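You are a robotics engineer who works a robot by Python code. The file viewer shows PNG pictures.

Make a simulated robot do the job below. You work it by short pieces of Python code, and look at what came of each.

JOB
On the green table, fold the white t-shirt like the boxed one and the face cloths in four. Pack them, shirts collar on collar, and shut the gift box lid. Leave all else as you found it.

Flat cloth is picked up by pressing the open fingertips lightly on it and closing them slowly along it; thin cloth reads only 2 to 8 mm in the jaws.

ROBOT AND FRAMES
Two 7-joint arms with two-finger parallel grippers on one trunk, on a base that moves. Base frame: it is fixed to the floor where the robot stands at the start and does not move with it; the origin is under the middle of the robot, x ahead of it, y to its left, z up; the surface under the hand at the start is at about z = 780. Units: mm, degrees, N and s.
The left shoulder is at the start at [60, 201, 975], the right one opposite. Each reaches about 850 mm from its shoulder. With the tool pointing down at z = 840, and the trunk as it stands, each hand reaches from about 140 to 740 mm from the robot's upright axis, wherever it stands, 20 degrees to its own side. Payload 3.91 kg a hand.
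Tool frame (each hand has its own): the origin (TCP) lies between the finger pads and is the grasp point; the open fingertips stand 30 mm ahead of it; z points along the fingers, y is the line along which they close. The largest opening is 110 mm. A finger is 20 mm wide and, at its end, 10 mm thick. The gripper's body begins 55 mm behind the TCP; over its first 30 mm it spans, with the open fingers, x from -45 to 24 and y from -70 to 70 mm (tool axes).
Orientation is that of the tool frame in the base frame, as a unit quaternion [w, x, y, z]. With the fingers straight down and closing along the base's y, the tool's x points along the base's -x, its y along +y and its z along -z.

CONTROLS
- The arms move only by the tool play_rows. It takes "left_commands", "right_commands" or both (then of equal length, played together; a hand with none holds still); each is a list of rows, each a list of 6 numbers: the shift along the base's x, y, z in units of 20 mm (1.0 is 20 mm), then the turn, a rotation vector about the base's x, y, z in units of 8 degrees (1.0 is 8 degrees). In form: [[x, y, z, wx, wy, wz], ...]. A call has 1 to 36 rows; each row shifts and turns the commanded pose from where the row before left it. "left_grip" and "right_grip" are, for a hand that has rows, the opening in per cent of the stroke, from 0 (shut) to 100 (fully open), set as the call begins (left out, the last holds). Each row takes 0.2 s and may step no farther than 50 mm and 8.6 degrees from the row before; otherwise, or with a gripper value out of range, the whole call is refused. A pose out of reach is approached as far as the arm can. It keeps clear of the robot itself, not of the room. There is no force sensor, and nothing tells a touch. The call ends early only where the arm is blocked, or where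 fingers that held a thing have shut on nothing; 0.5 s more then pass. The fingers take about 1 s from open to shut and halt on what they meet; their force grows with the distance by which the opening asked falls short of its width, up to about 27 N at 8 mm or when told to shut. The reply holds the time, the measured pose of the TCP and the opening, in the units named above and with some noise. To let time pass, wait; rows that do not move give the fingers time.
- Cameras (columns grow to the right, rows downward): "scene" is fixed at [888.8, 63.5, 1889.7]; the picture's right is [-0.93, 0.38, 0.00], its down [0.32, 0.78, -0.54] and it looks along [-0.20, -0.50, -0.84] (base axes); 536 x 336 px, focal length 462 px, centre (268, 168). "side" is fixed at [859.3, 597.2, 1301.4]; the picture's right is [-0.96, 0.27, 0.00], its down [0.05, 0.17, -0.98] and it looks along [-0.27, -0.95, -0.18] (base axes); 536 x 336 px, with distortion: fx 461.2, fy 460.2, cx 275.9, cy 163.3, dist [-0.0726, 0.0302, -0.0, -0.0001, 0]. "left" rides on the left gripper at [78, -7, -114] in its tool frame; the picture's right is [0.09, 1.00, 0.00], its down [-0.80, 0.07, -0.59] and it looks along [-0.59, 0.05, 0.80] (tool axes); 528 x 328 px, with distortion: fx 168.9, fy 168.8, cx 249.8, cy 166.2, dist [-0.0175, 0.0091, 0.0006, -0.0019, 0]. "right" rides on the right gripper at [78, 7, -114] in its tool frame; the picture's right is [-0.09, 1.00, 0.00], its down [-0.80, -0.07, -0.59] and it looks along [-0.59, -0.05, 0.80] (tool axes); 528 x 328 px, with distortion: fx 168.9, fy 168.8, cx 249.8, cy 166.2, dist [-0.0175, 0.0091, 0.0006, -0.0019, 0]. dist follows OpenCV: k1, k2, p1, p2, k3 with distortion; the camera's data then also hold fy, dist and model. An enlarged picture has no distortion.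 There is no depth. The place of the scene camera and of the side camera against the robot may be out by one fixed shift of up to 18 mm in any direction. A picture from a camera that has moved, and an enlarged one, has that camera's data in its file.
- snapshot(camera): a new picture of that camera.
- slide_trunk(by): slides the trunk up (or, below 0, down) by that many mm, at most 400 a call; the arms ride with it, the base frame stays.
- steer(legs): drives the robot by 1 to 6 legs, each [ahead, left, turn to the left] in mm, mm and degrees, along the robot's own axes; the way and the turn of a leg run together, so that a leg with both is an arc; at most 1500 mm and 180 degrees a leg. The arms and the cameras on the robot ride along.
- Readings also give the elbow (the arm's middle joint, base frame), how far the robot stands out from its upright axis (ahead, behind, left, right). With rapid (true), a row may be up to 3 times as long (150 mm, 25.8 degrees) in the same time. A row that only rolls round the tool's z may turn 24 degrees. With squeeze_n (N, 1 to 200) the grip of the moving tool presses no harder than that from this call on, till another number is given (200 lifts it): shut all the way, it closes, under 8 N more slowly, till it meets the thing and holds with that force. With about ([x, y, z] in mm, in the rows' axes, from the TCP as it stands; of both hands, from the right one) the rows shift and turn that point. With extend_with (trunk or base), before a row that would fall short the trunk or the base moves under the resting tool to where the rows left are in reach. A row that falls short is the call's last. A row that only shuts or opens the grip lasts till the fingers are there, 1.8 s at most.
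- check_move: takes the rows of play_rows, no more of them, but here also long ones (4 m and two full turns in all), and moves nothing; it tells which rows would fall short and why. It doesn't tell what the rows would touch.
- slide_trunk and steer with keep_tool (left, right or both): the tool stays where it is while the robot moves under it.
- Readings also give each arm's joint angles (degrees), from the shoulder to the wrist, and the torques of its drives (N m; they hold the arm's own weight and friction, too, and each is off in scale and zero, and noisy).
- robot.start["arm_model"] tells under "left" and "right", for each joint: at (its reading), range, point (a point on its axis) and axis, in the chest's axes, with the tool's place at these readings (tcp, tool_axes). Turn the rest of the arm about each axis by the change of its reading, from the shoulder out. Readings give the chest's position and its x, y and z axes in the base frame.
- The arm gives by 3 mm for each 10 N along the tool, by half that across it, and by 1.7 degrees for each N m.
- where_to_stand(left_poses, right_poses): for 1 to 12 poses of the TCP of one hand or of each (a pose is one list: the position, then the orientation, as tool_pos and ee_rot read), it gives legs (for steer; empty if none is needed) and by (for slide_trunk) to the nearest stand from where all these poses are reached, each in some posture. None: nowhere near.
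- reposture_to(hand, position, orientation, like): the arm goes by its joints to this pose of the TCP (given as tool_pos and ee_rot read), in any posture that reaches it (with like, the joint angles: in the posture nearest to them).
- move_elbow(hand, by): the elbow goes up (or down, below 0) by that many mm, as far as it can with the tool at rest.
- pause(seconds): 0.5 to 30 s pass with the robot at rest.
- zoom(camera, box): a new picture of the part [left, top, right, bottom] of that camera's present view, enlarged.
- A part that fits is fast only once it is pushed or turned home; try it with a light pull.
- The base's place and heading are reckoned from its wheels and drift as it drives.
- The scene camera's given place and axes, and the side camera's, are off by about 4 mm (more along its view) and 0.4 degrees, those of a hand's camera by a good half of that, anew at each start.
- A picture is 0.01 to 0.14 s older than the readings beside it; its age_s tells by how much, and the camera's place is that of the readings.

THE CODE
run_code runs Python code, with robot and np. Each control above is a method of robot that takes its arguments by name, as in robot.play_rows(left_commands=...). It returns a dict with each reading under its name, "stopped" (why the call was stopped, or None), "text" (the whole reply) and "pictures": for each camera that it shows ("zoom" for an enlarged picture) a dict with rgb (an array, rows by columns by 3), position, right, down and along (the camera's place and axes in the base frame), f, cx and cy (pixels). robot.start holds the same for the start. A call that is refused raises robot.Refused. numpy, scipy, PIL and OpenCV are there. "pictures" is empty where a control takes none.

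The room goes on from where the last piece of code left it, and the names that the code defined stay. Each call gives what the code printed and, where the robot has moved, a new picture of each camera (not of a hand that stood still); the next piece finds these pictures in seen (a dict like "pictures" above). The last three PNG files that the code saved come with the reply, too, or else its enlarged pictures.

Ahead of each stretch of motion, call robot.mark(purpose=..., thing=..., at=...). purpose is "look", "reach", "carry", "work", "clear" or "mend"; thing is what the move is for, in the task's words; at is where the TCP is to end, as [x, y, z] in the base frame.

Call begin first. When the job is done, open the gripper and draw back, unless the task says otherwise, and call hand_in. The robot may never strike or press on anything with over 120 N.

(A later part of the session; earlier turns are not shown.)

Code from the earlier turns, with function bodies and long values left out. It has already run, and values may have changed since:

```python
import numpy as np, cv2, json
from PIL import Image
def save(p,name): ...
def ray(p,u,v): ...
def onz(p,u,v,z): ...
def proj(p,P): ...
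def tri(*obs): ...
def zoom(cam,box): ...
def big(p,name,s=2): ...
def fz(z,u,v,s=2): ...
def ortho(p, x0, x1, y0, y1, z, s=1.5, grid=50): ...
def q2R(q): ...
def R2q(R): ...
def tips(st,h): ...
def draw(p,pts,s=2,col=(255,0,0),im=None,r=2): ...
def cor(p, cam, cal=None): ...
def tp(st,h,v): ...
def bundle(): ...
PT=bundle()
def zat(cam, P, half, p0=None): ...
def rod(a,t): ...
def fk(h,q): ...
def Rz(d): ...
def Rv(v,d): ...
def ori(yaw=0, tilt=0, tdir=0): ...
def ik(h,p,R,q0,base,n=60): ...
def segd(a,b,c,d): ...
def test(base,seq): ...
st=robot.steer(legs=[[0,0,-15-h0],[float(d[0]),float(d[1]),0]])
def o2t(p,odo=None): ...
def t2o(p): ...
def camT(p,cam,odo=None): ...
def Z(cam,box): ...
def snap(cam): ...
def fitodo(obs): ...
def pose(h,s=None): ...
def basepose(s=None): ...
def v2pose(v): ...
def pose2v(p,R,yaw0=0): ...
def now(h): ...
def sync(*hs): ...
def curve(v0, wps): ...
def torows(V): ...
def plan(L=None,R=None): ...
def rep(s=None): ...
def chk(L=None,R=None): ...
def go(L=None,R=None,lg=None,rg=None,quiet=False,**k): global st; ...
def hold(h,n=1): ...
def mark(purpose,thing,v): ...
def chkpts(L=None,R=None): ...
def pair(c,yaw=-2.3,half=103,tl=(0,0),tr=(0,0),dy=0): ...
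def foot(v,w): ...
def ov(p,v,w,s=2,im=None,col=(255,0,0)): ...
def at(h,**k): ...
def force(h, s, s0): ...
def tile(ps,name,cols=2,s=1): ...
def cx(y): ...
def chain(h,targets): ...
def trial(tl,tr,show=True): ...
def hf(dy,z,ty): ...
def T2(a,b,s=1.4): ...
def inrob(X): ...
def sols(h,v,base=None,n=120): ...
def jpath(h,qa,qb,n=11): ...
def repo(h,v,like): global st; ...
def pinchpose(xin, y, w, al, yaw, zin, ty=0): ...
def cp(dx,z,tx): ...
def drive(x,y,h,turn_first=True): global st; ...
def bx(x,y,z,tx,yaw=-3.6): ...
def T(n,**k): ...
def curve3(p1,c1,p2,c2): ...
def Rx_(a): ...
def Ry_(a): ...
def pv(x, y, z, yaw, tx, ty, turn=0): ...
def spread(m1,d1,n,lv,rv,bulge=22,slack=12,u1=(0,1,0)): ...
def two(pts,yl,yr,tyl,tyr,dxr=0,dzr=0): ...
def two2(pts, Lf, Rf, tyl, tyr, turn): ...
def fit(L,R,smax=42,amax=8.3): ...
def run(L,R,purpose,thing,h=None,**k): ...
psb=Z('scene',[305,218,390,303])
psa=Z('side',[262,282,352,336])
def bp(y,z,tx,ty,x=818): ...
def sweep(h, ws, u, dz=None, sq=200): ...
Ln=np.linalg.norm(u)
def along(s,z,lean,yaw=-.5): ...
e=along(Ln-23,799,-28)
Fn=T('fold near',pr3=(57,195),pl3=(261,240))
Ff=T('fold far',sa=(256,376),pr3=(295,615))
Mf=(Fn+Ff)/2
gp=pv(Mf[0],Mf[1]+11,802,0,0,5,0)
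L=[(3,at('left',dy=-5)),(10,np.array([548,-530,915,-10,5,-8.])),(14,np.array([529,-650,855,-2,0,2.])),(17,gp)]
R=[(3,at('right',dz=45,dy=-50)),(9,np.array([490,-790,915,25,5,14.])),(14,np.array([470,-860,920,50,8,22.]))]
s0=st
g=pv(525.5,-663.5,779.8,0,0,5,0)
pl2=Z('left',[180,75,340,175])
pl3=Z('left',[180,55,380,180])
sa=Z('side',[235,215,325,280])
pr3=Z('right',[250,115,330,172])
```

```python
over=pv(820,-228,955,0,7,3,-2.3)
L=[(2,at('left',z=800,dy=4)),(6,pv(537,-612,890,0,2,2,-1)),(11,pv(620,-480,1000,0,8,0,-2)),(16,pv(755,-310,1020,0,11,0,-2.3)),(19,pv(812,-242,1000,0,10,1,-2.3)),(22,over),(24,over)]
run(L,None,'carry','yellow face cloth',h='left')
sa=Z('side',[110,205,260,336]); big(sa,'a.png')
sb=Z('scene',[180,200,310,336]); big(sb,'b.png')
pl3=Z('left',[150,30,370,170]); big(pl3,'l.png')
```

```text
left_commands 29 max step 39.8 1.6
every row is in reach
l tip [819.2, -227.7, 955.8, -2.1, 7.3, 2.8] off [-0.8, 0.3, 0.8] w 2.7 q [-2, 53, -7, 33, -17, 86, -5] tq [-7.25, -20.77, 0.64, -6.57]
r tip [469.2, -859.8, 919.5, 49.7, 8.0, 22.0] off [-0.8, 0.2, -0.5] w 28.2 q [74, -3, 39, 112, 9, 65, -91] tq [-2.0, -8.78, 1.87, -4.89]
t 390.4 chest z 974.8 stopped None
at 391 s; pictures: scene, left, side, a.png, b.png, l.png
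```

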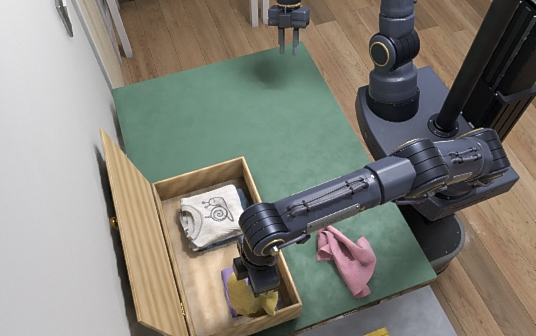

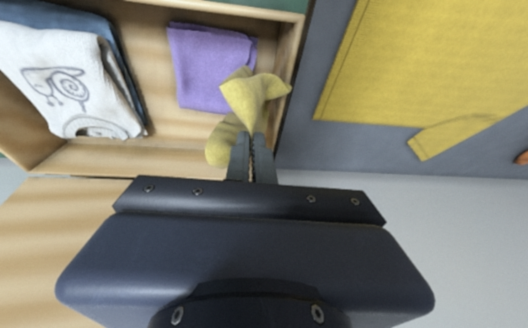

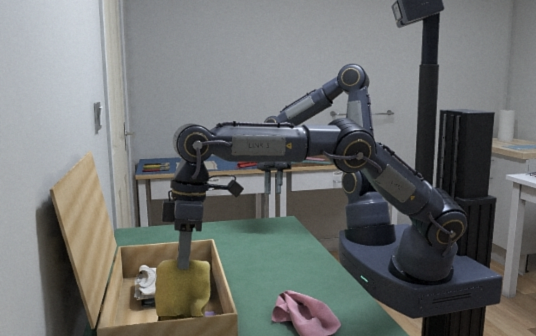

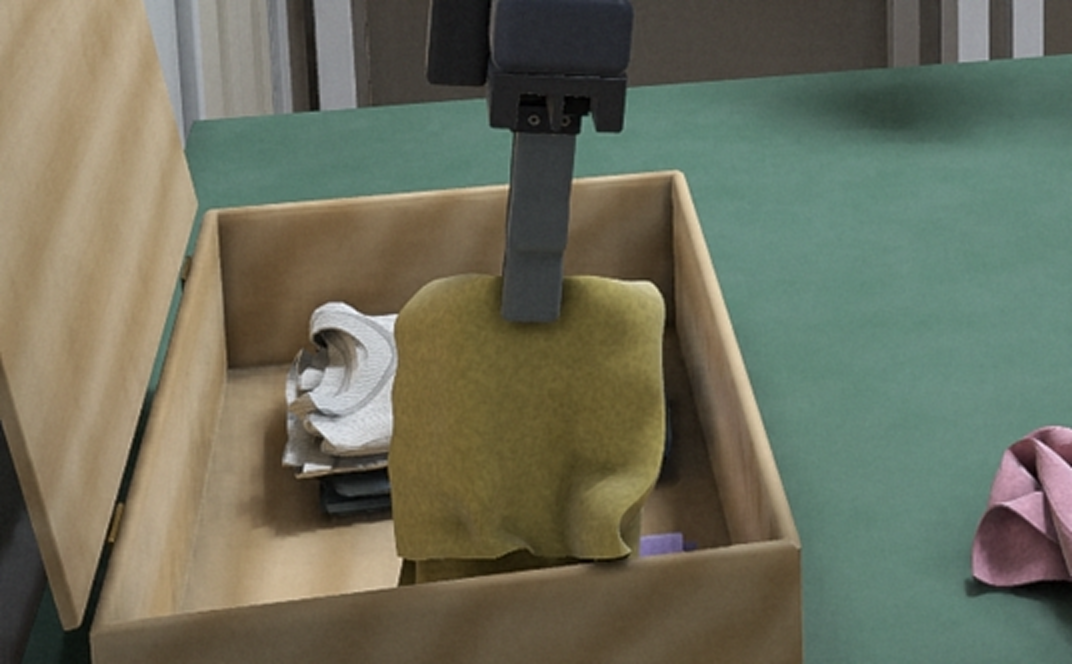

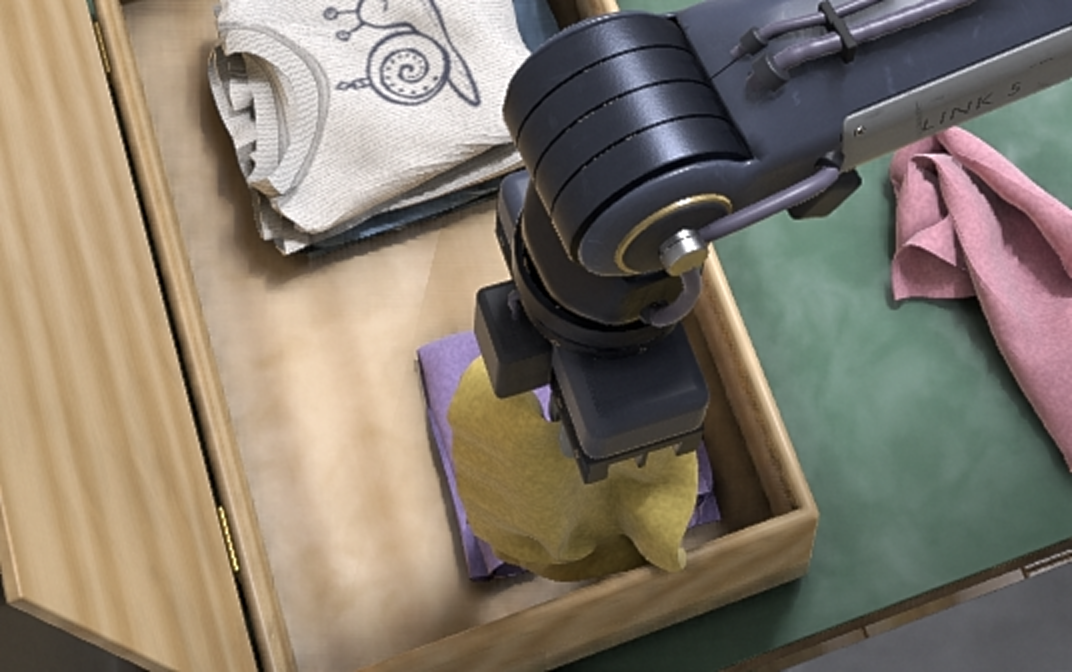

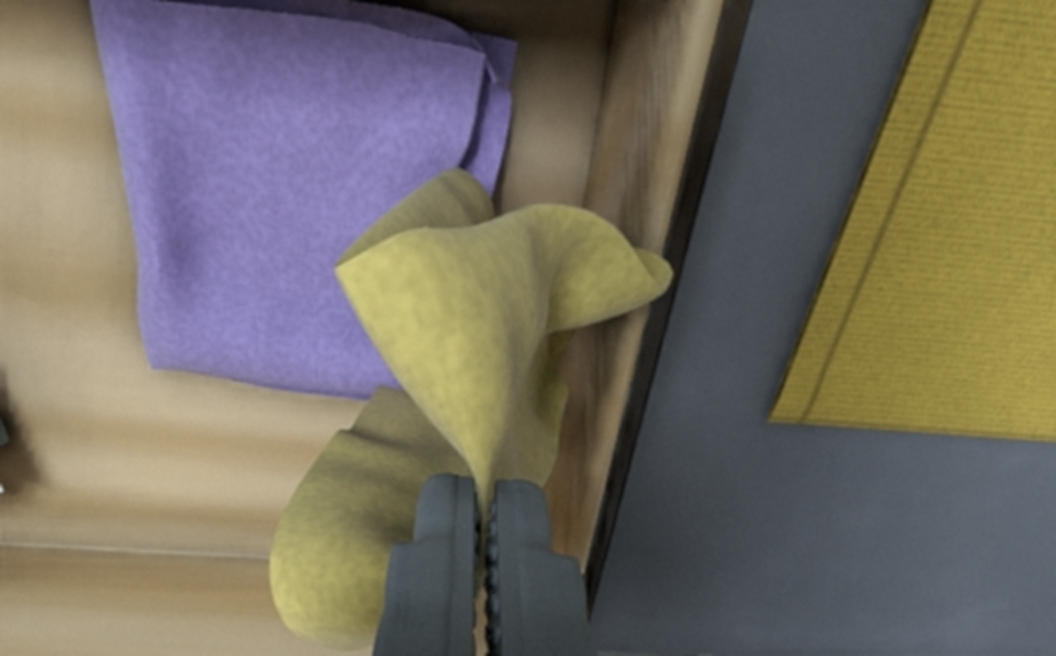

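```python
pl3=Z('left',[195,60,305,175]); big(pl3,'l.png')
sb=Z('scene',[215,262,290,325]); big(sb,'b.png')
sa=Z('side',[145,252,225,322]); big(sa,'a.png')
```

```text
at 391 s; pictures: l.png, b.png, a.png
```

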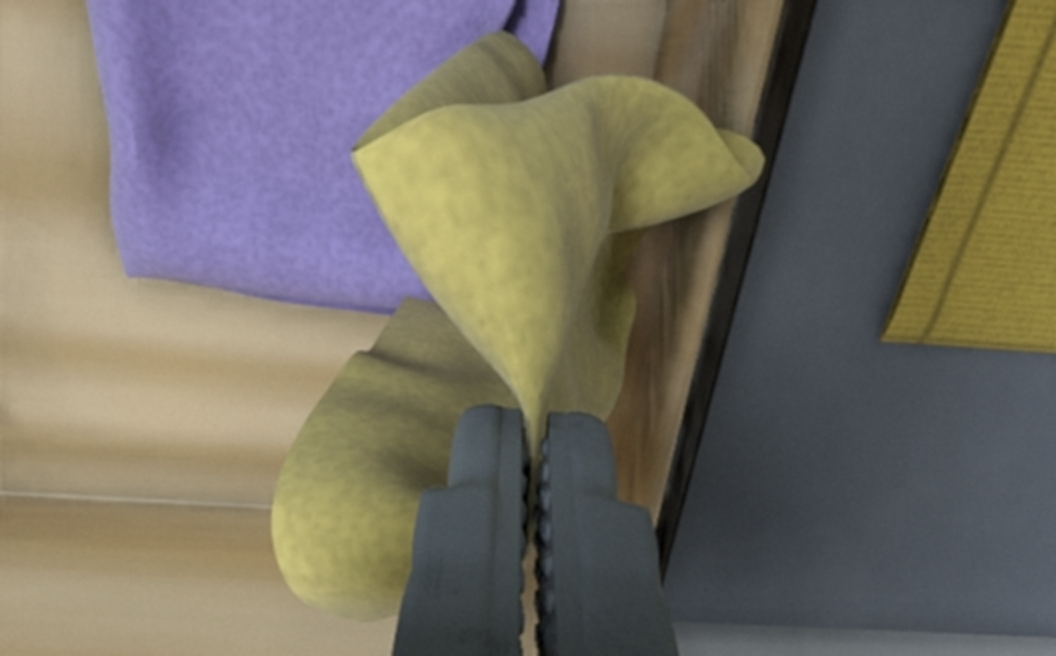

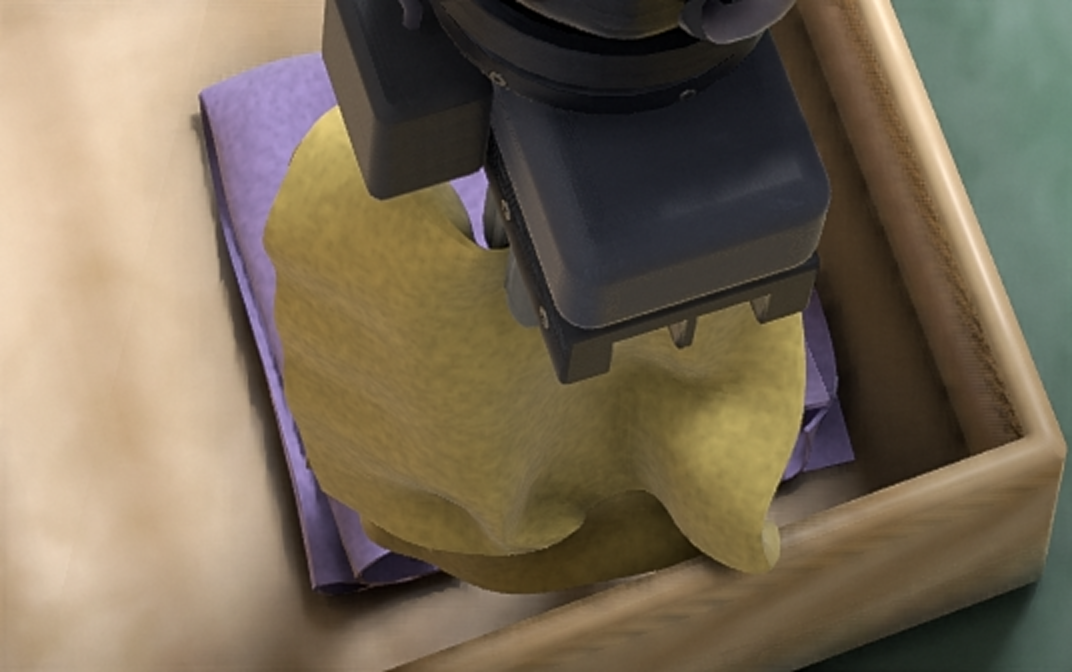

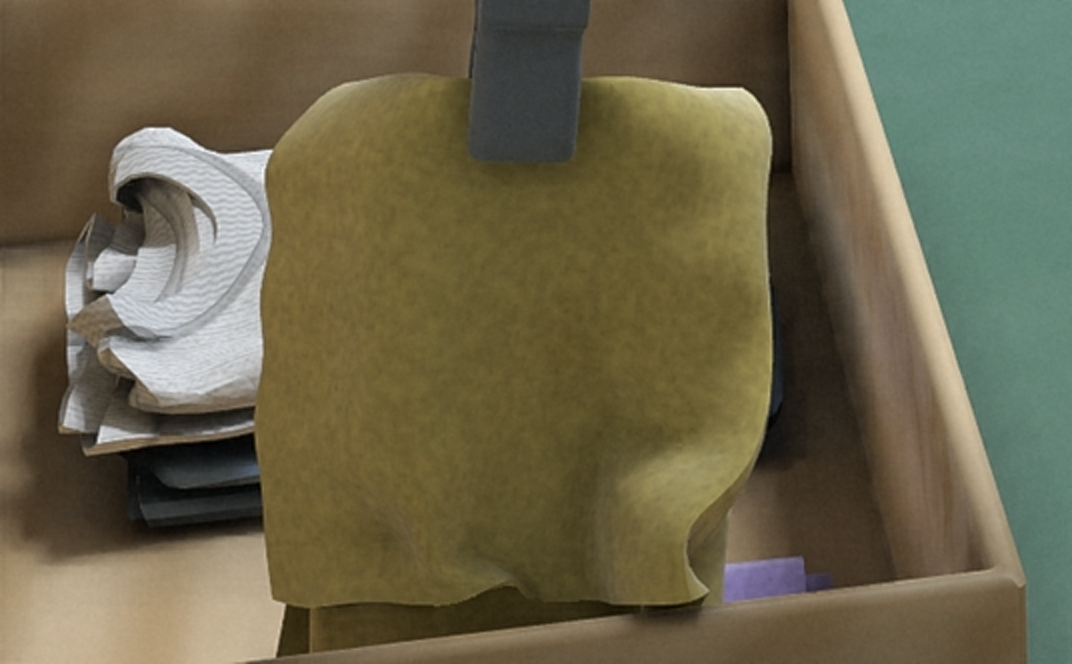

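```python
L=[(3,pv(836,-246,940,0,10,4,12)),(7,pv(836,-276,900,0,8,10,12)),(11,pv(826,-325,850,0,5,12,4)),(15,pv(815,-370,814,0,2,8,-2.3))]
run(L,None,'carry','yellow face cloth',h='left')
sb=Z('scene',[190,220,300,330]); big(sb,'b.png')
pl3=Z('left',[190,30,450,190]); big(pl3,'l.png')
sa=Z('side',[140,275,240,336]); big(sa,'a.png')
```

```text
left_commands 15 max step 18.9 6.5
every row is in reach
l tip [814.2, -370.0, 815.5, -2.3, 2.3, 8.1] off [-0.8, 0.0, 1.5] w 2.7 q [-13, 66, -9, 42, -20, 75, 13] tq [-7.68, -21.61, 0.38, -6.55]
r tip [469.3, -860.1, 919.3, 49.7, 8.1, 22.2] off [-0.7, -0.1, -0.7] w 28.2 q [74, -3, 38, 112, 9, 65, -91] tq [-2.1, -9.12, 1.81, -5.11]
t 394.7 chest z 974.8 stopped None
at 395 s; pictures: scene, left, side, b.png, l.png, a.png
```

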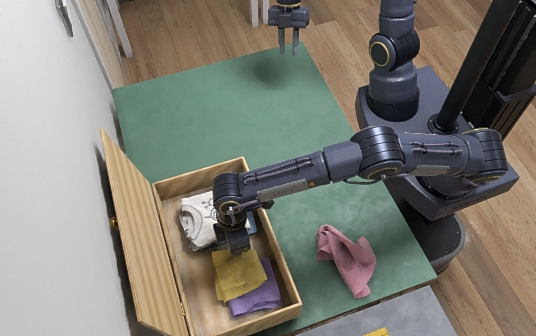

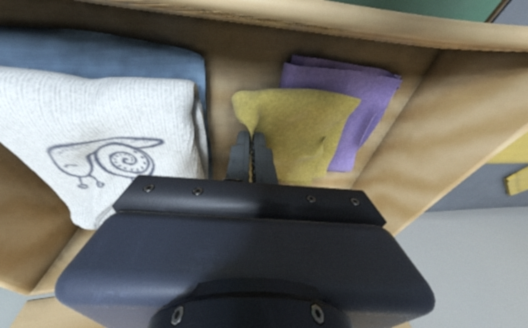

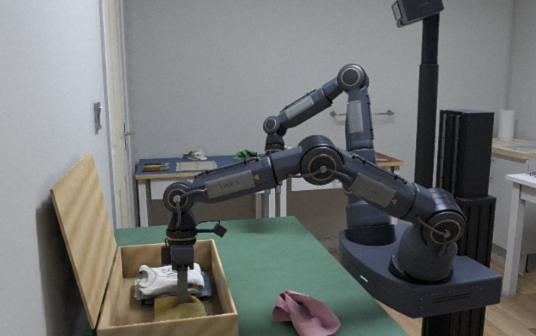

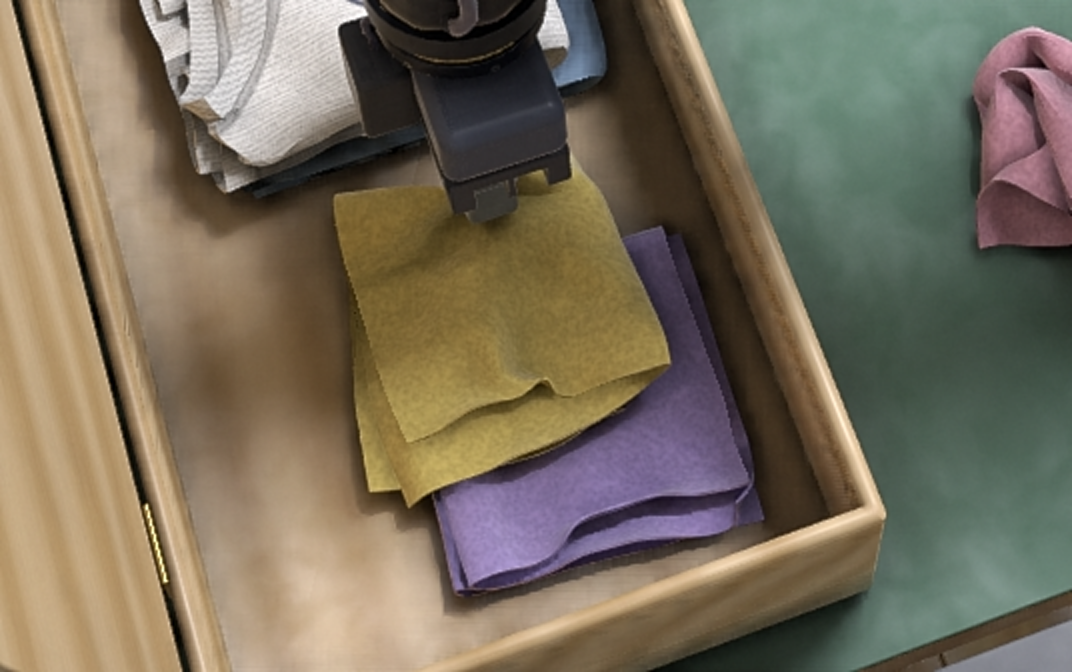

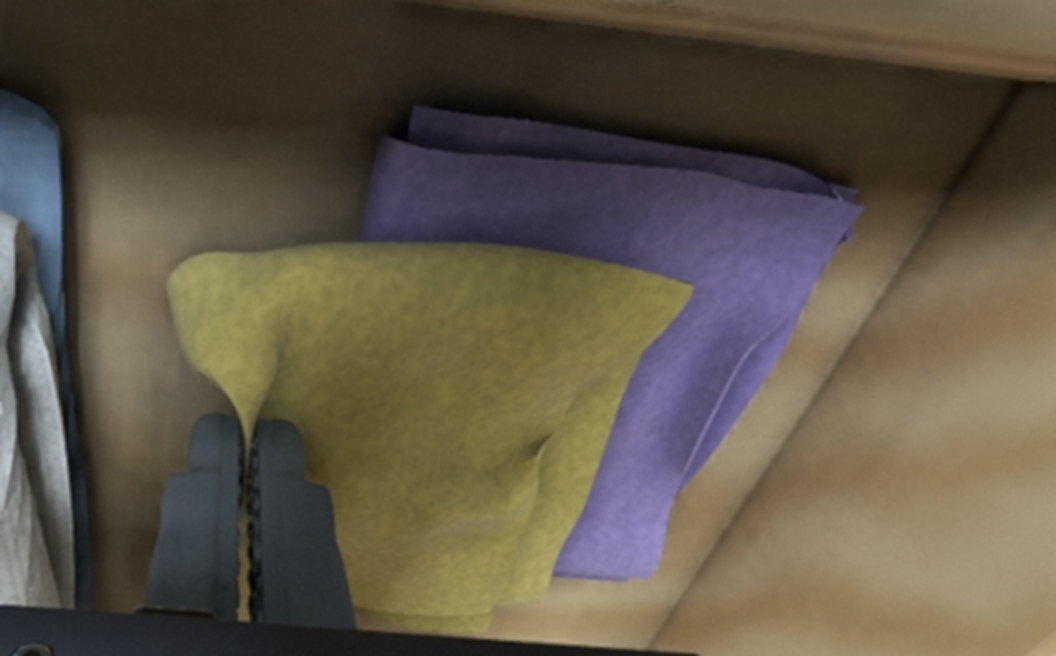

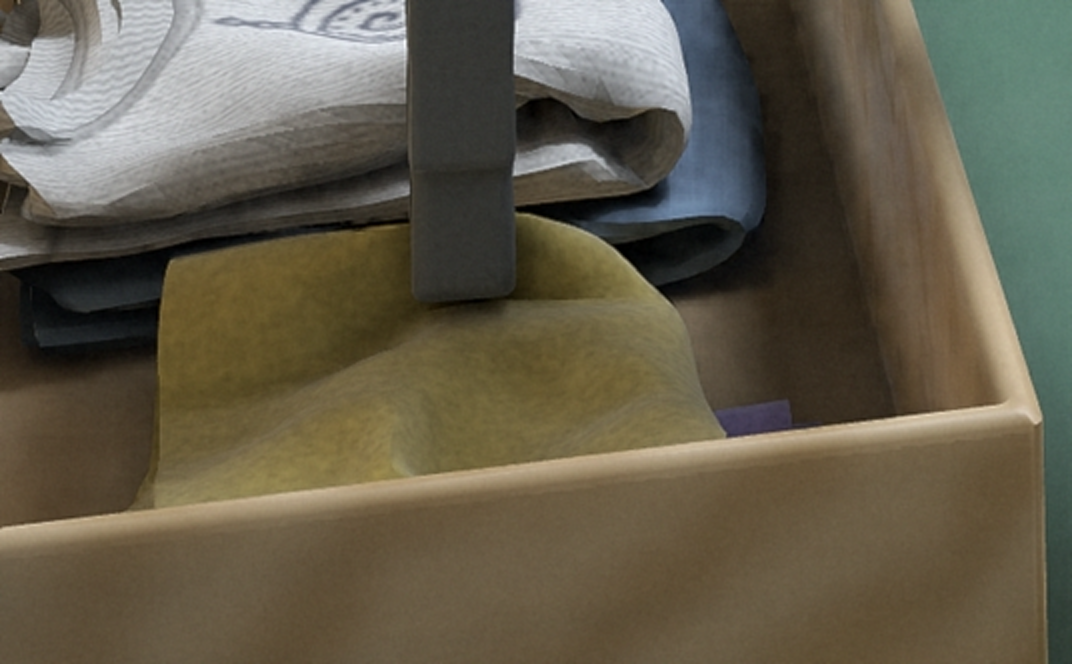

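```python
sb=Z('scene',[205,240,275,310]); big(sb,'b.png')
pl3=Z('left',[220,70,380,195]); big(pl3,'l.png')
```

```text
at 395 s; pictures: b.png, l.png
```

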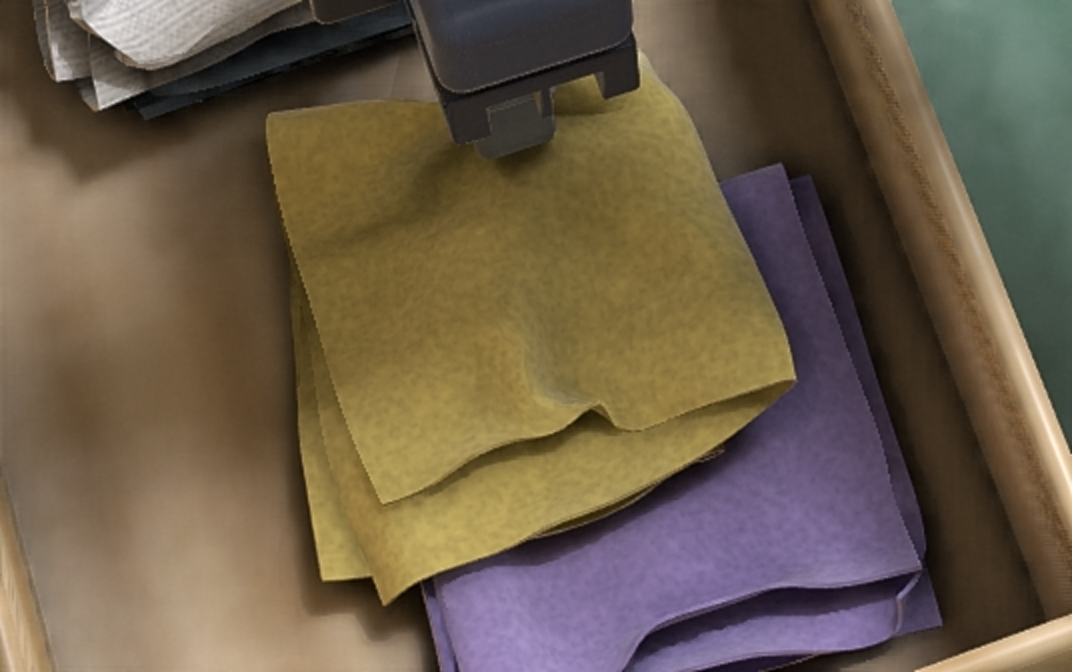

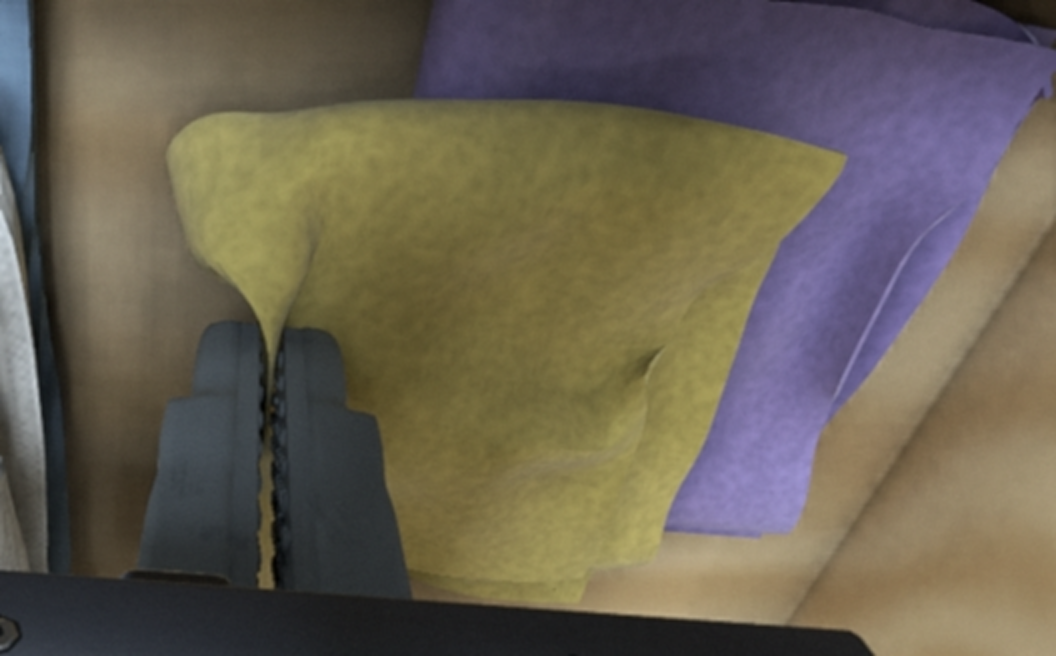

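```python
T('near top',sb=(795,380),pl3=(847,157));T('3rd far',sb=(385,604),pl3=(656,558));T('bottom far',sb=(321,580),pl3=(582,600));T('notch',sb=(597,405),pl3=(663,348))
print('top far',onz(*fz(sb,385,503),805).round(),'bottom near',onz(*fz(sb,722,452),797).round(),'fold far',T('ff',sb=(268,116),sa=(170,262)))
```

```text
near top [773.0, -274.0, 819.0] [0.5, 0.5]
3rd far [884.0, -263.0, 802.0] [3.5, 3.5]
bottom far [898.0, -277.0, 799.0] [1.3, 1.3]
notch [818.0, -289.0, 808.0] [3.7, 3.7]
ff [874.0, -392.0, 815.0] [0.9, 0.9]
top far [ 878. -288.  805.] bottom near [ 795. -271.  797.] fold far [ 874.2625992  -392.14371806  814.57415362]
at 395 s; pictures: none, as the robot has not moved
```

```python
L=[(3,pv(817,-367,802,0,2,3,-2.3)),(8,pv(826,-349,802,0,2,-2,-2.3))]
s0=st
run(L,None,'work','yellow face cloth',h='left');print(force('left',st,s0))
sb=Z('scene',[205,240,275,310]); big(sb,'b.png')
pl3=Z('left',[200,60,390,195]); big(pl3,'l.png')
```

```text
left_commands 8 max step 5.8 1.9
every row is in reach
l tip [824.7, -347.5, 803.6, -2.2, 2.0, -2.0] off [-1.3, 1.5, 1.6] w 2.7 q [-5, 66, -4, 40, -15, 74, 5] tq [-7.74, -22.02, 0.93, -6.48]
r tip [469.2, -859.9, 919.4, 49.7, 8.1, 22.2] off [-0.8, 0.1, -0.6] w 28.2 q [74, -3, 38, 112, 9, 65, -91] tq [-2.1, -9.04, 1.89, -5.04]
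t 396.7 chest z 974.8 stopped None
[ 0.3  0.3 -0.7]
at 397 s; pictures: scene, left, side, b.png, l.png
```

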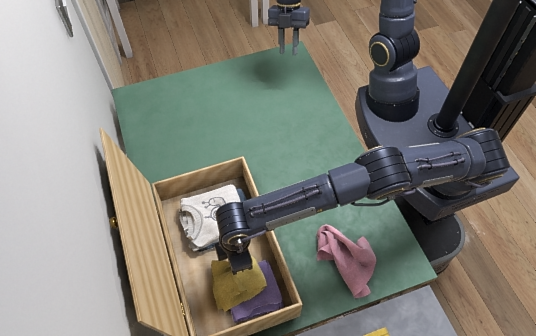

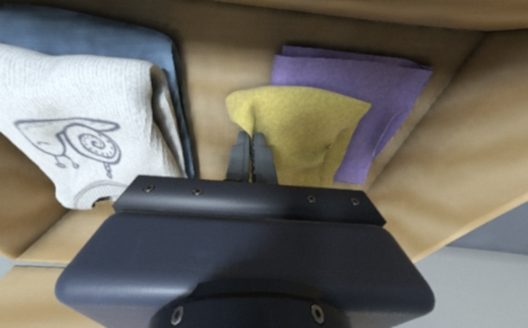

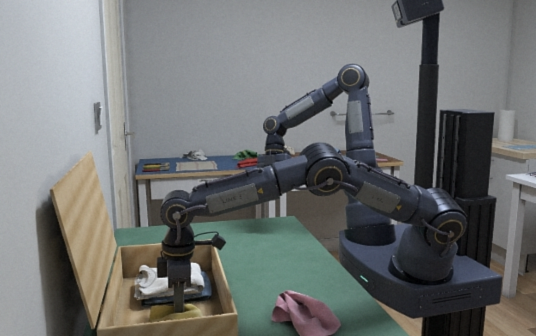

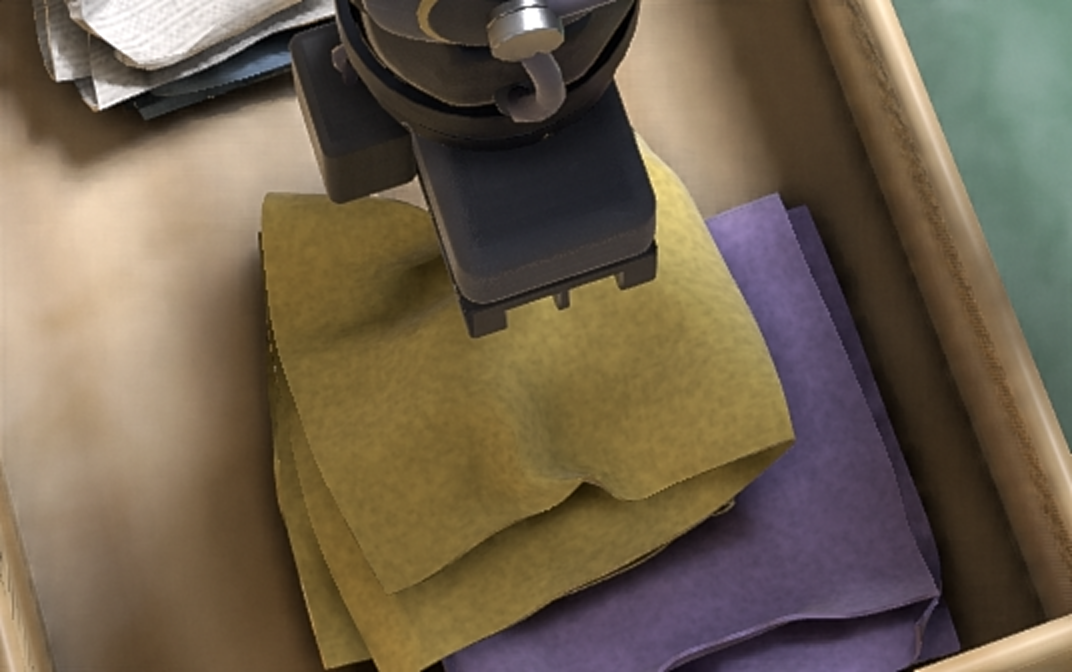

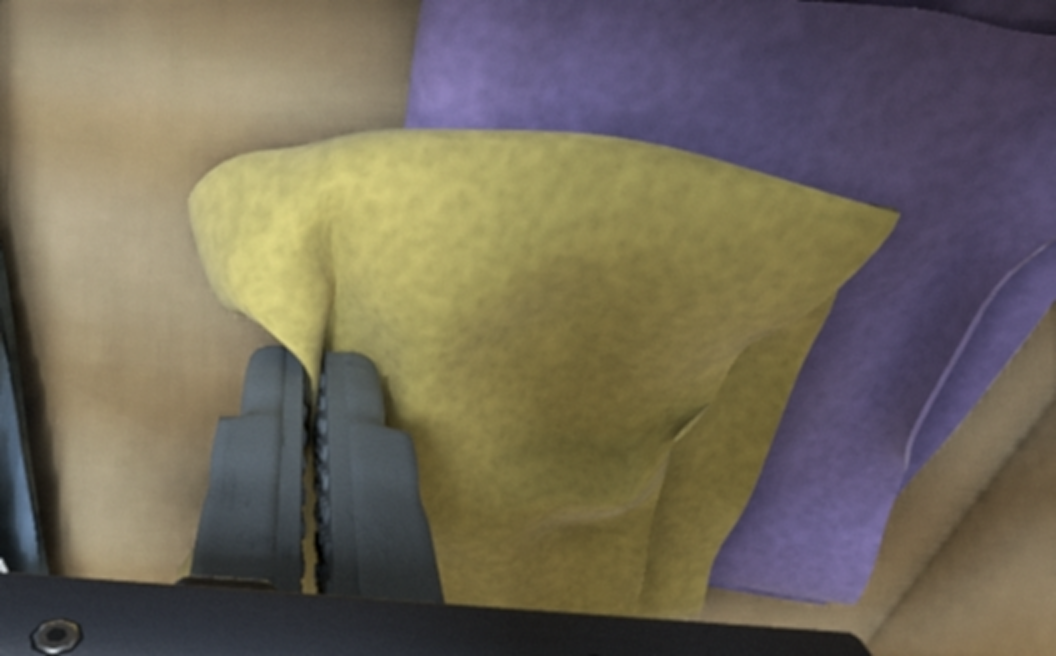

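```python
mark('clear','yellow face cloth',at('left',z=870))
go([(2,at('left',dz=3))],None,lg=24,quiet=True)
L=[(2,at('left',dz=20,dy=-2)),(7,pv(806,-300,885,0,3,0,-2.3))]
run(L,None,'clear','yellow face cloth',h='left',lg=30)
sb=Z('scene',[205,245,285,320]); big(sb,'b.png')
pl3=Z('left',[160,50,360,185]); big(pl3,'l.png')
sa=Z('side',[140,285,225,330]); big(sa,'a.png')
```

```text
left_commands 7 max step 20.9 0.6
every row is in reach
l tip [805.3, -298.3, 886.1, -2.2, 2.7, -0.1] off [-0.7, 1.7, 1.1] w 29.6 q [-5, 55, -5, 44, -16, 79, 2] tq [-7.73, -19.85, 0.85, -6.83]
r tip [469.3, -859.8, 919.4, 49.7, 8.1, 22.2] off [-0.7, 0.2, -0.6] w 28.2 q [74, -3, 39, 112, 9, 65, -91] tq [-2.25, -9.06, 1.72, -4.76]
t 399.5 chest z 974.8 stopped None
at 399 s; pictures: scene, left, side, b.png, l.png, a.png
```

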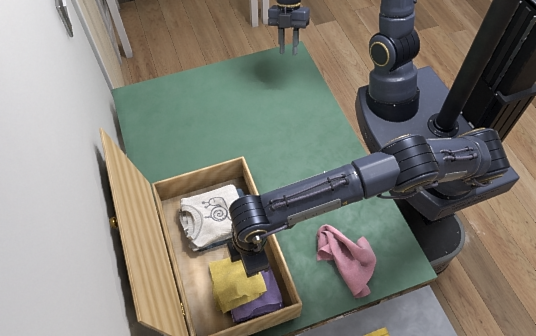

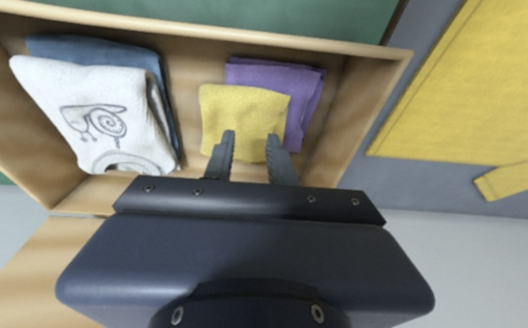

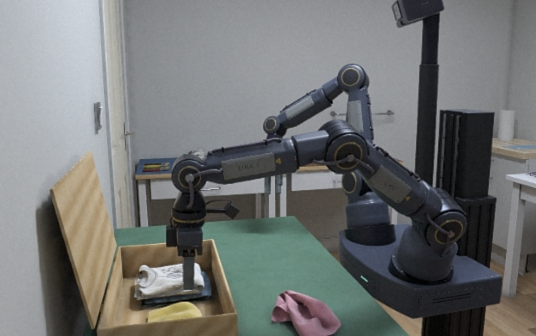

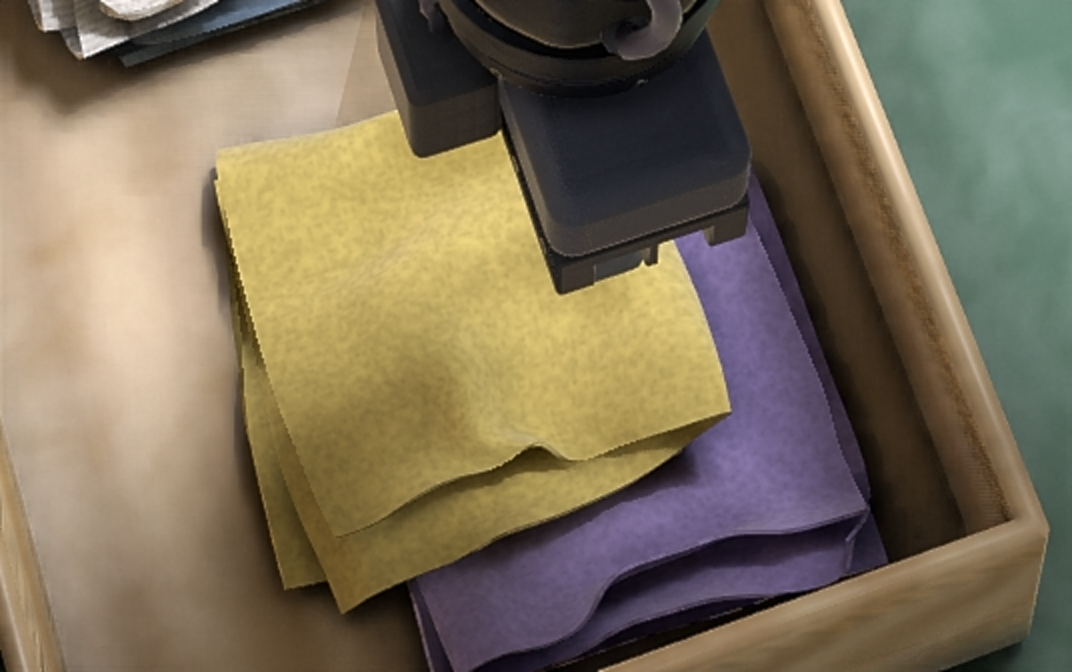

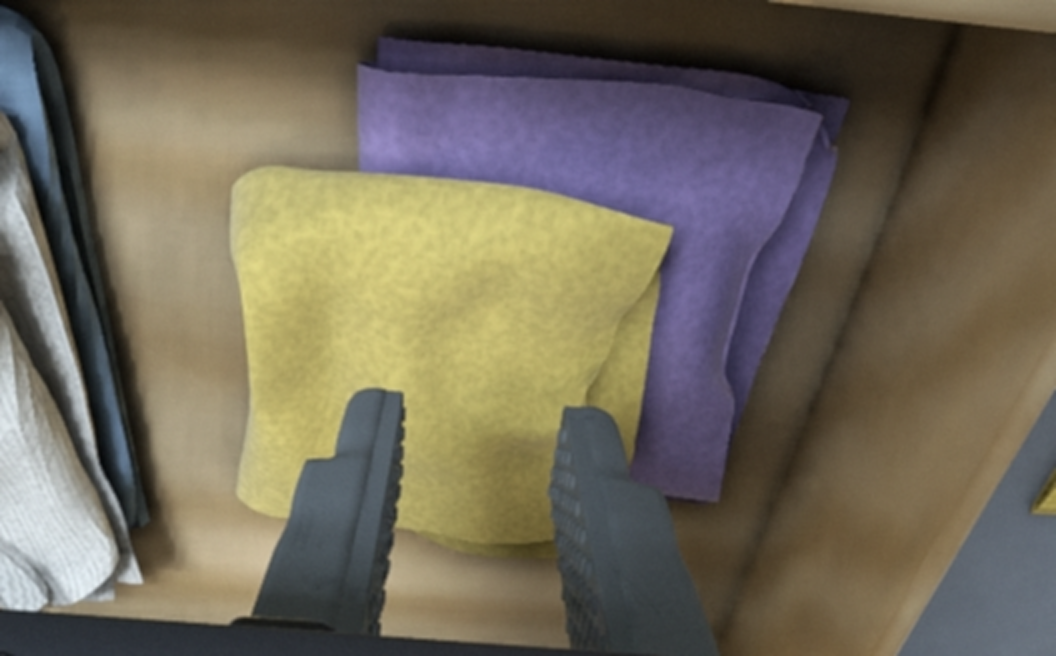

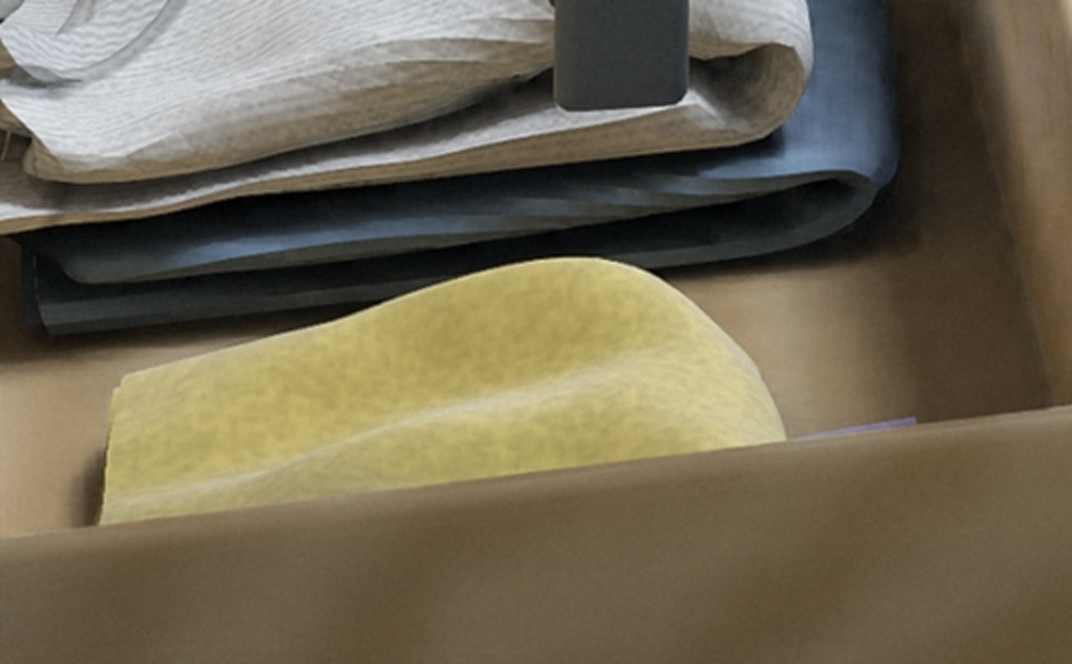

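```python
P1=T('near top',sb=(732,412),pl3=(673,227));P2=T('fold far',sb=(218,155),pl3=(238,497),sa=(122,377))
print('3rd far',onz(*fz(sb,344,613),797).round(),'bottom far',onz(*fz(sb,284,590),790).round(),'top far',onz(*fz(sb,336,535),801).round(),'bottom near seen',onz(*fz(sb,686,452),798).round())
E=curve3(sa,[(330,322),(450,280),(560,257),(640,272),(700,320),(755,375),(783,430)],pl3,[(238,497),(245,440),(250,380),(243,310),(232,240),(235,185),(260,167),(330,172),(420,177),(520,185),(600,205),(673,227)])
for P in([780,-255,798],[790,-255,798],[780,-300,798],[780,-350,790]): print(P,((proj(sb,np.array(P))+.5)*2).round(),((proj(pl3,np.array(P))+.5)*2).round())
big(ortho(pl3,730,930,-410,-190,805,4),'o.png',1)
s2=Z('scene',[235,278,280,312]); big(s2,'b.png')
```

```text
near top [783.0, -251.0, 812.0] [0.3, 0.3]
fold far [888.0, -379.0, 793.0] [1.2, 1.2, 1.9]
3rd far [ 896. -244.  797.] bottom far [ 908. -258.  790.] top far [ 891. -263.  801.] bottom near seen [ 797. -250.  798.]
[ 853. -370.  804.] 0.2
[ 833. -364.  812.] 0.1
[ 813. -363.  814.] 0.0
[ 799. -364.  808.] 0.1
[ 789. -366.  797.] 0.1
[ 780. -359.  788.] 0.0
[ 779. -327.  795.] 0.0
[780, -255, 798] [740. 411.] [651. 198.]
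[790, -255, 798] [705. 424.] [644. 237.]
[780, -300, 798] [678. 260.] [481. 189.]
[780, -350, 790] [614. 111.] [296. 171.]
at 399 s; pictures: o.png, b.png
```

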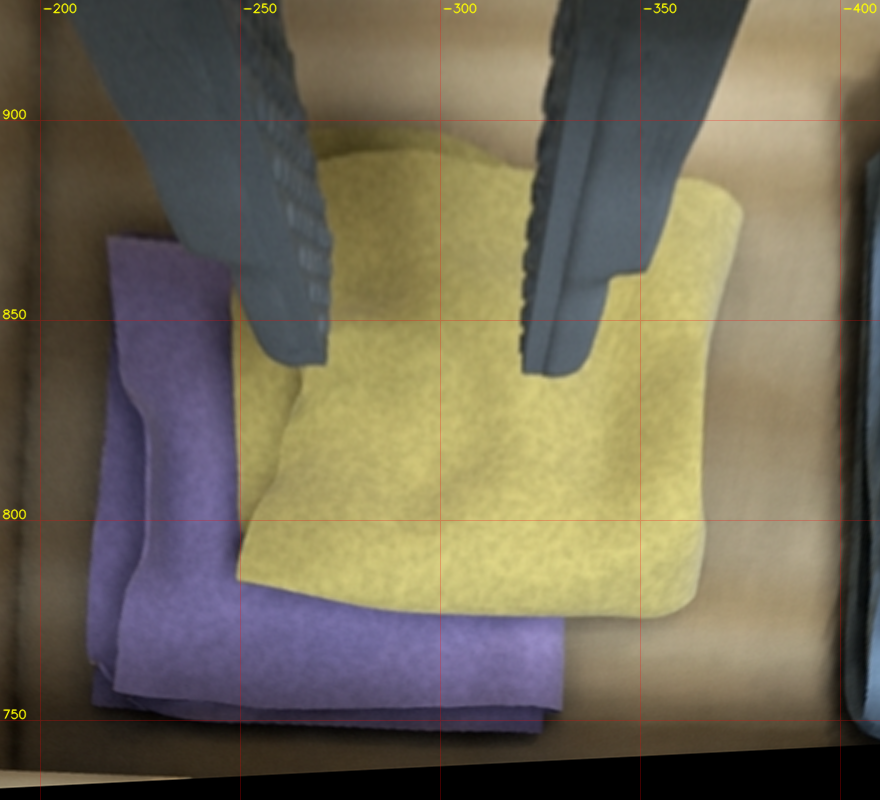

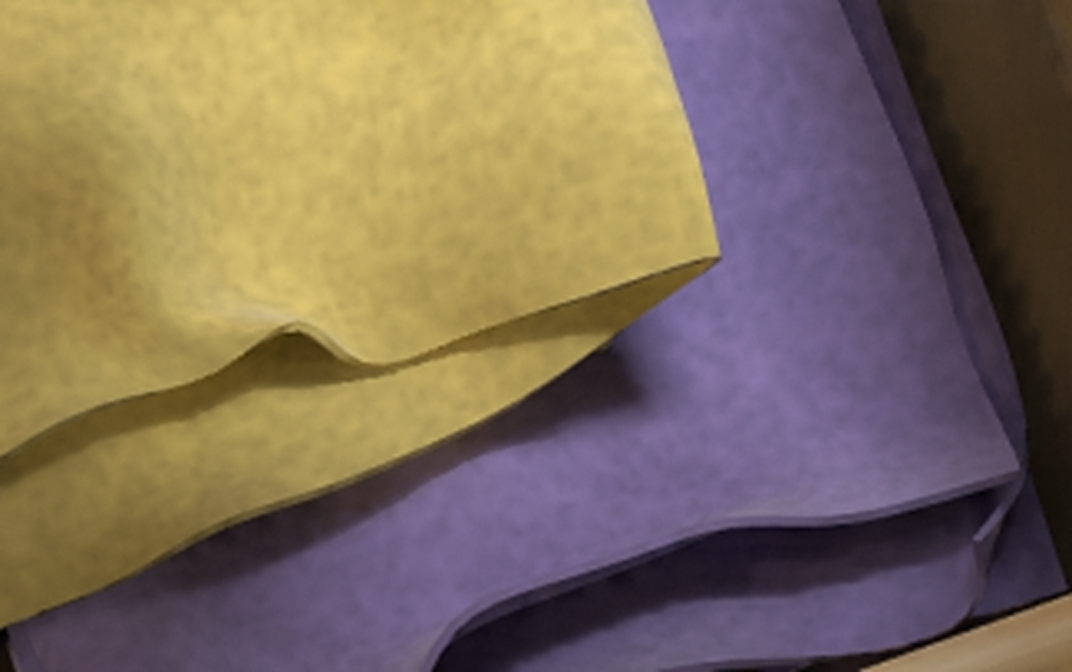

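```python
psb=Z('scene',[335,225,385,270]); psa=Z('side',[295,295,350,336])
big(psb,'b.png');big(psa,'a.png')
big(ortho(Z('scene',[305,218,390,303]),460,660,-390,-130,785,3.5),'o.png',1)
```

```text
at 399 s; pictures: b.png, a.png, o.png
```

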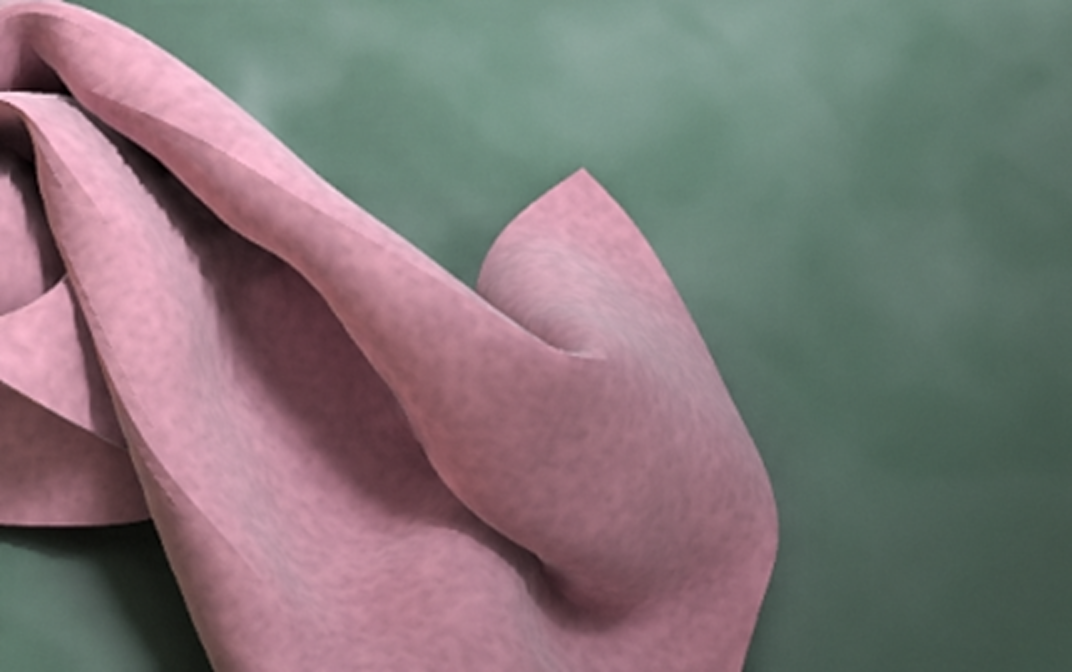

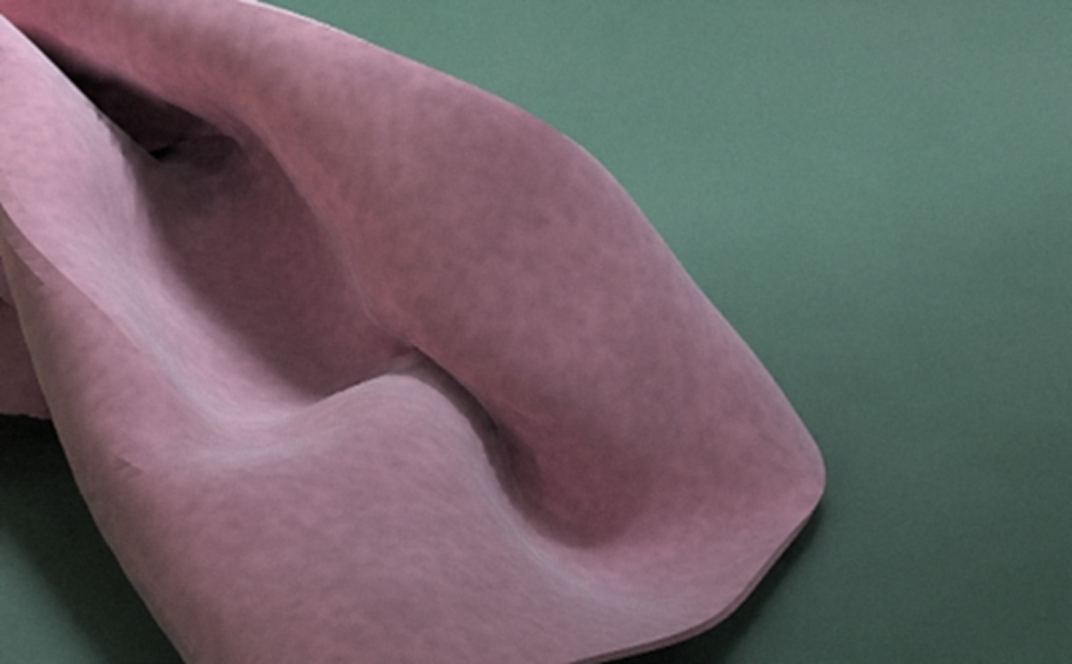

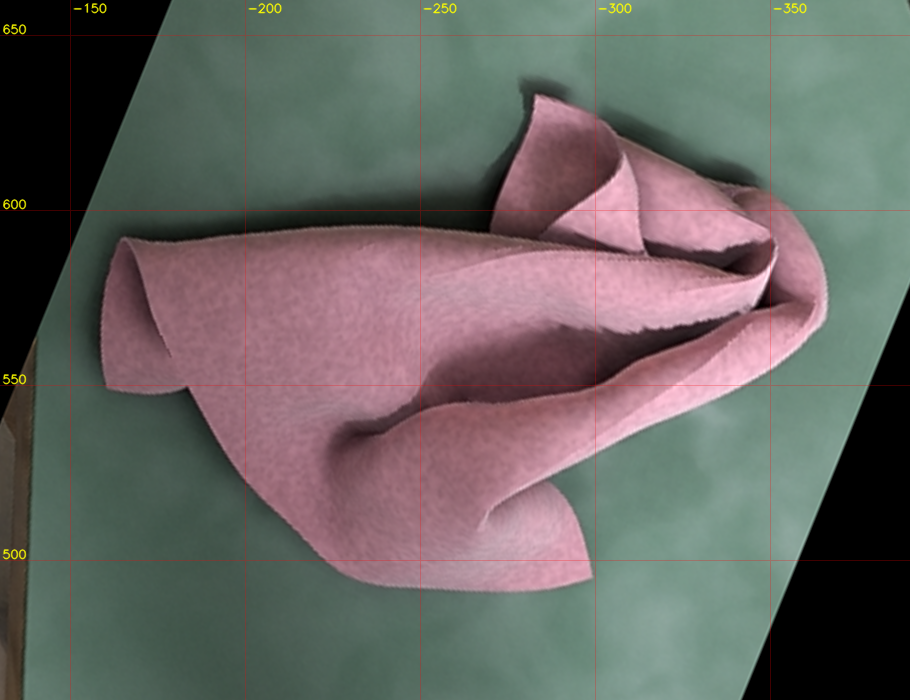

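```python
P1=onz(*fz(psb,583,168),781);print(P1,PT['pi1'])
gl=pv(497,-295.5,832,-38,0,0)
L=[(3,pv(780,-300,925,-4,5,0)),(9,pv(590,-298,915,-25,2,0)),(12,pv(510,-296,875,-36,0,0)),(15,gl)]
R=[(15,pv(540,-900,950,90,0,35))]
run(L,R,'reach','pink face cloth',h='left',lg=34,rg=44)
pl3=Z('left',[170,55,350,175]);Image.fromarray(ov(pl3,pv(497,-295.5,781,-38,0,0),34)).save('l.png')
sb=Z('scene',[205,245,285,320]); big(sb,'b.png')
psb2=Z('scene',[335,225,385,270]);big(psb2,'c.png')
```

```text
[ 493.54139041 -300.27524323  781.        ] [ 492.34127185 -301.30494069  778.8906717 ]
left_commands 15 max step 37.6 4.4
right_commands 15 max step 7.9 3.5
every row is in reach
l tip [496.6, -295.1, 833.0, -38.2, -0.1, 0.1] off [-0.4, 0.4, 1.0] w 33.7 q [-4, 14, -2, 124, -28, 46, -16] tq [-3.79, -8.2, 1.61, -4.6]
r tip [539.2, -899.9, 949.5, 90.0, -0.1, 35.0] off [-0.8, 0.1, -0.5] w 44.2 q [69, 23, 47, 83, -3, 87, -113] tq [-3.81, -16.06, 4.37, -4.57]
t 403.6 chest z 975.1 stopped None
at 404 s; pictures: scene, right, left, side, l.png, b.png, c.png
```

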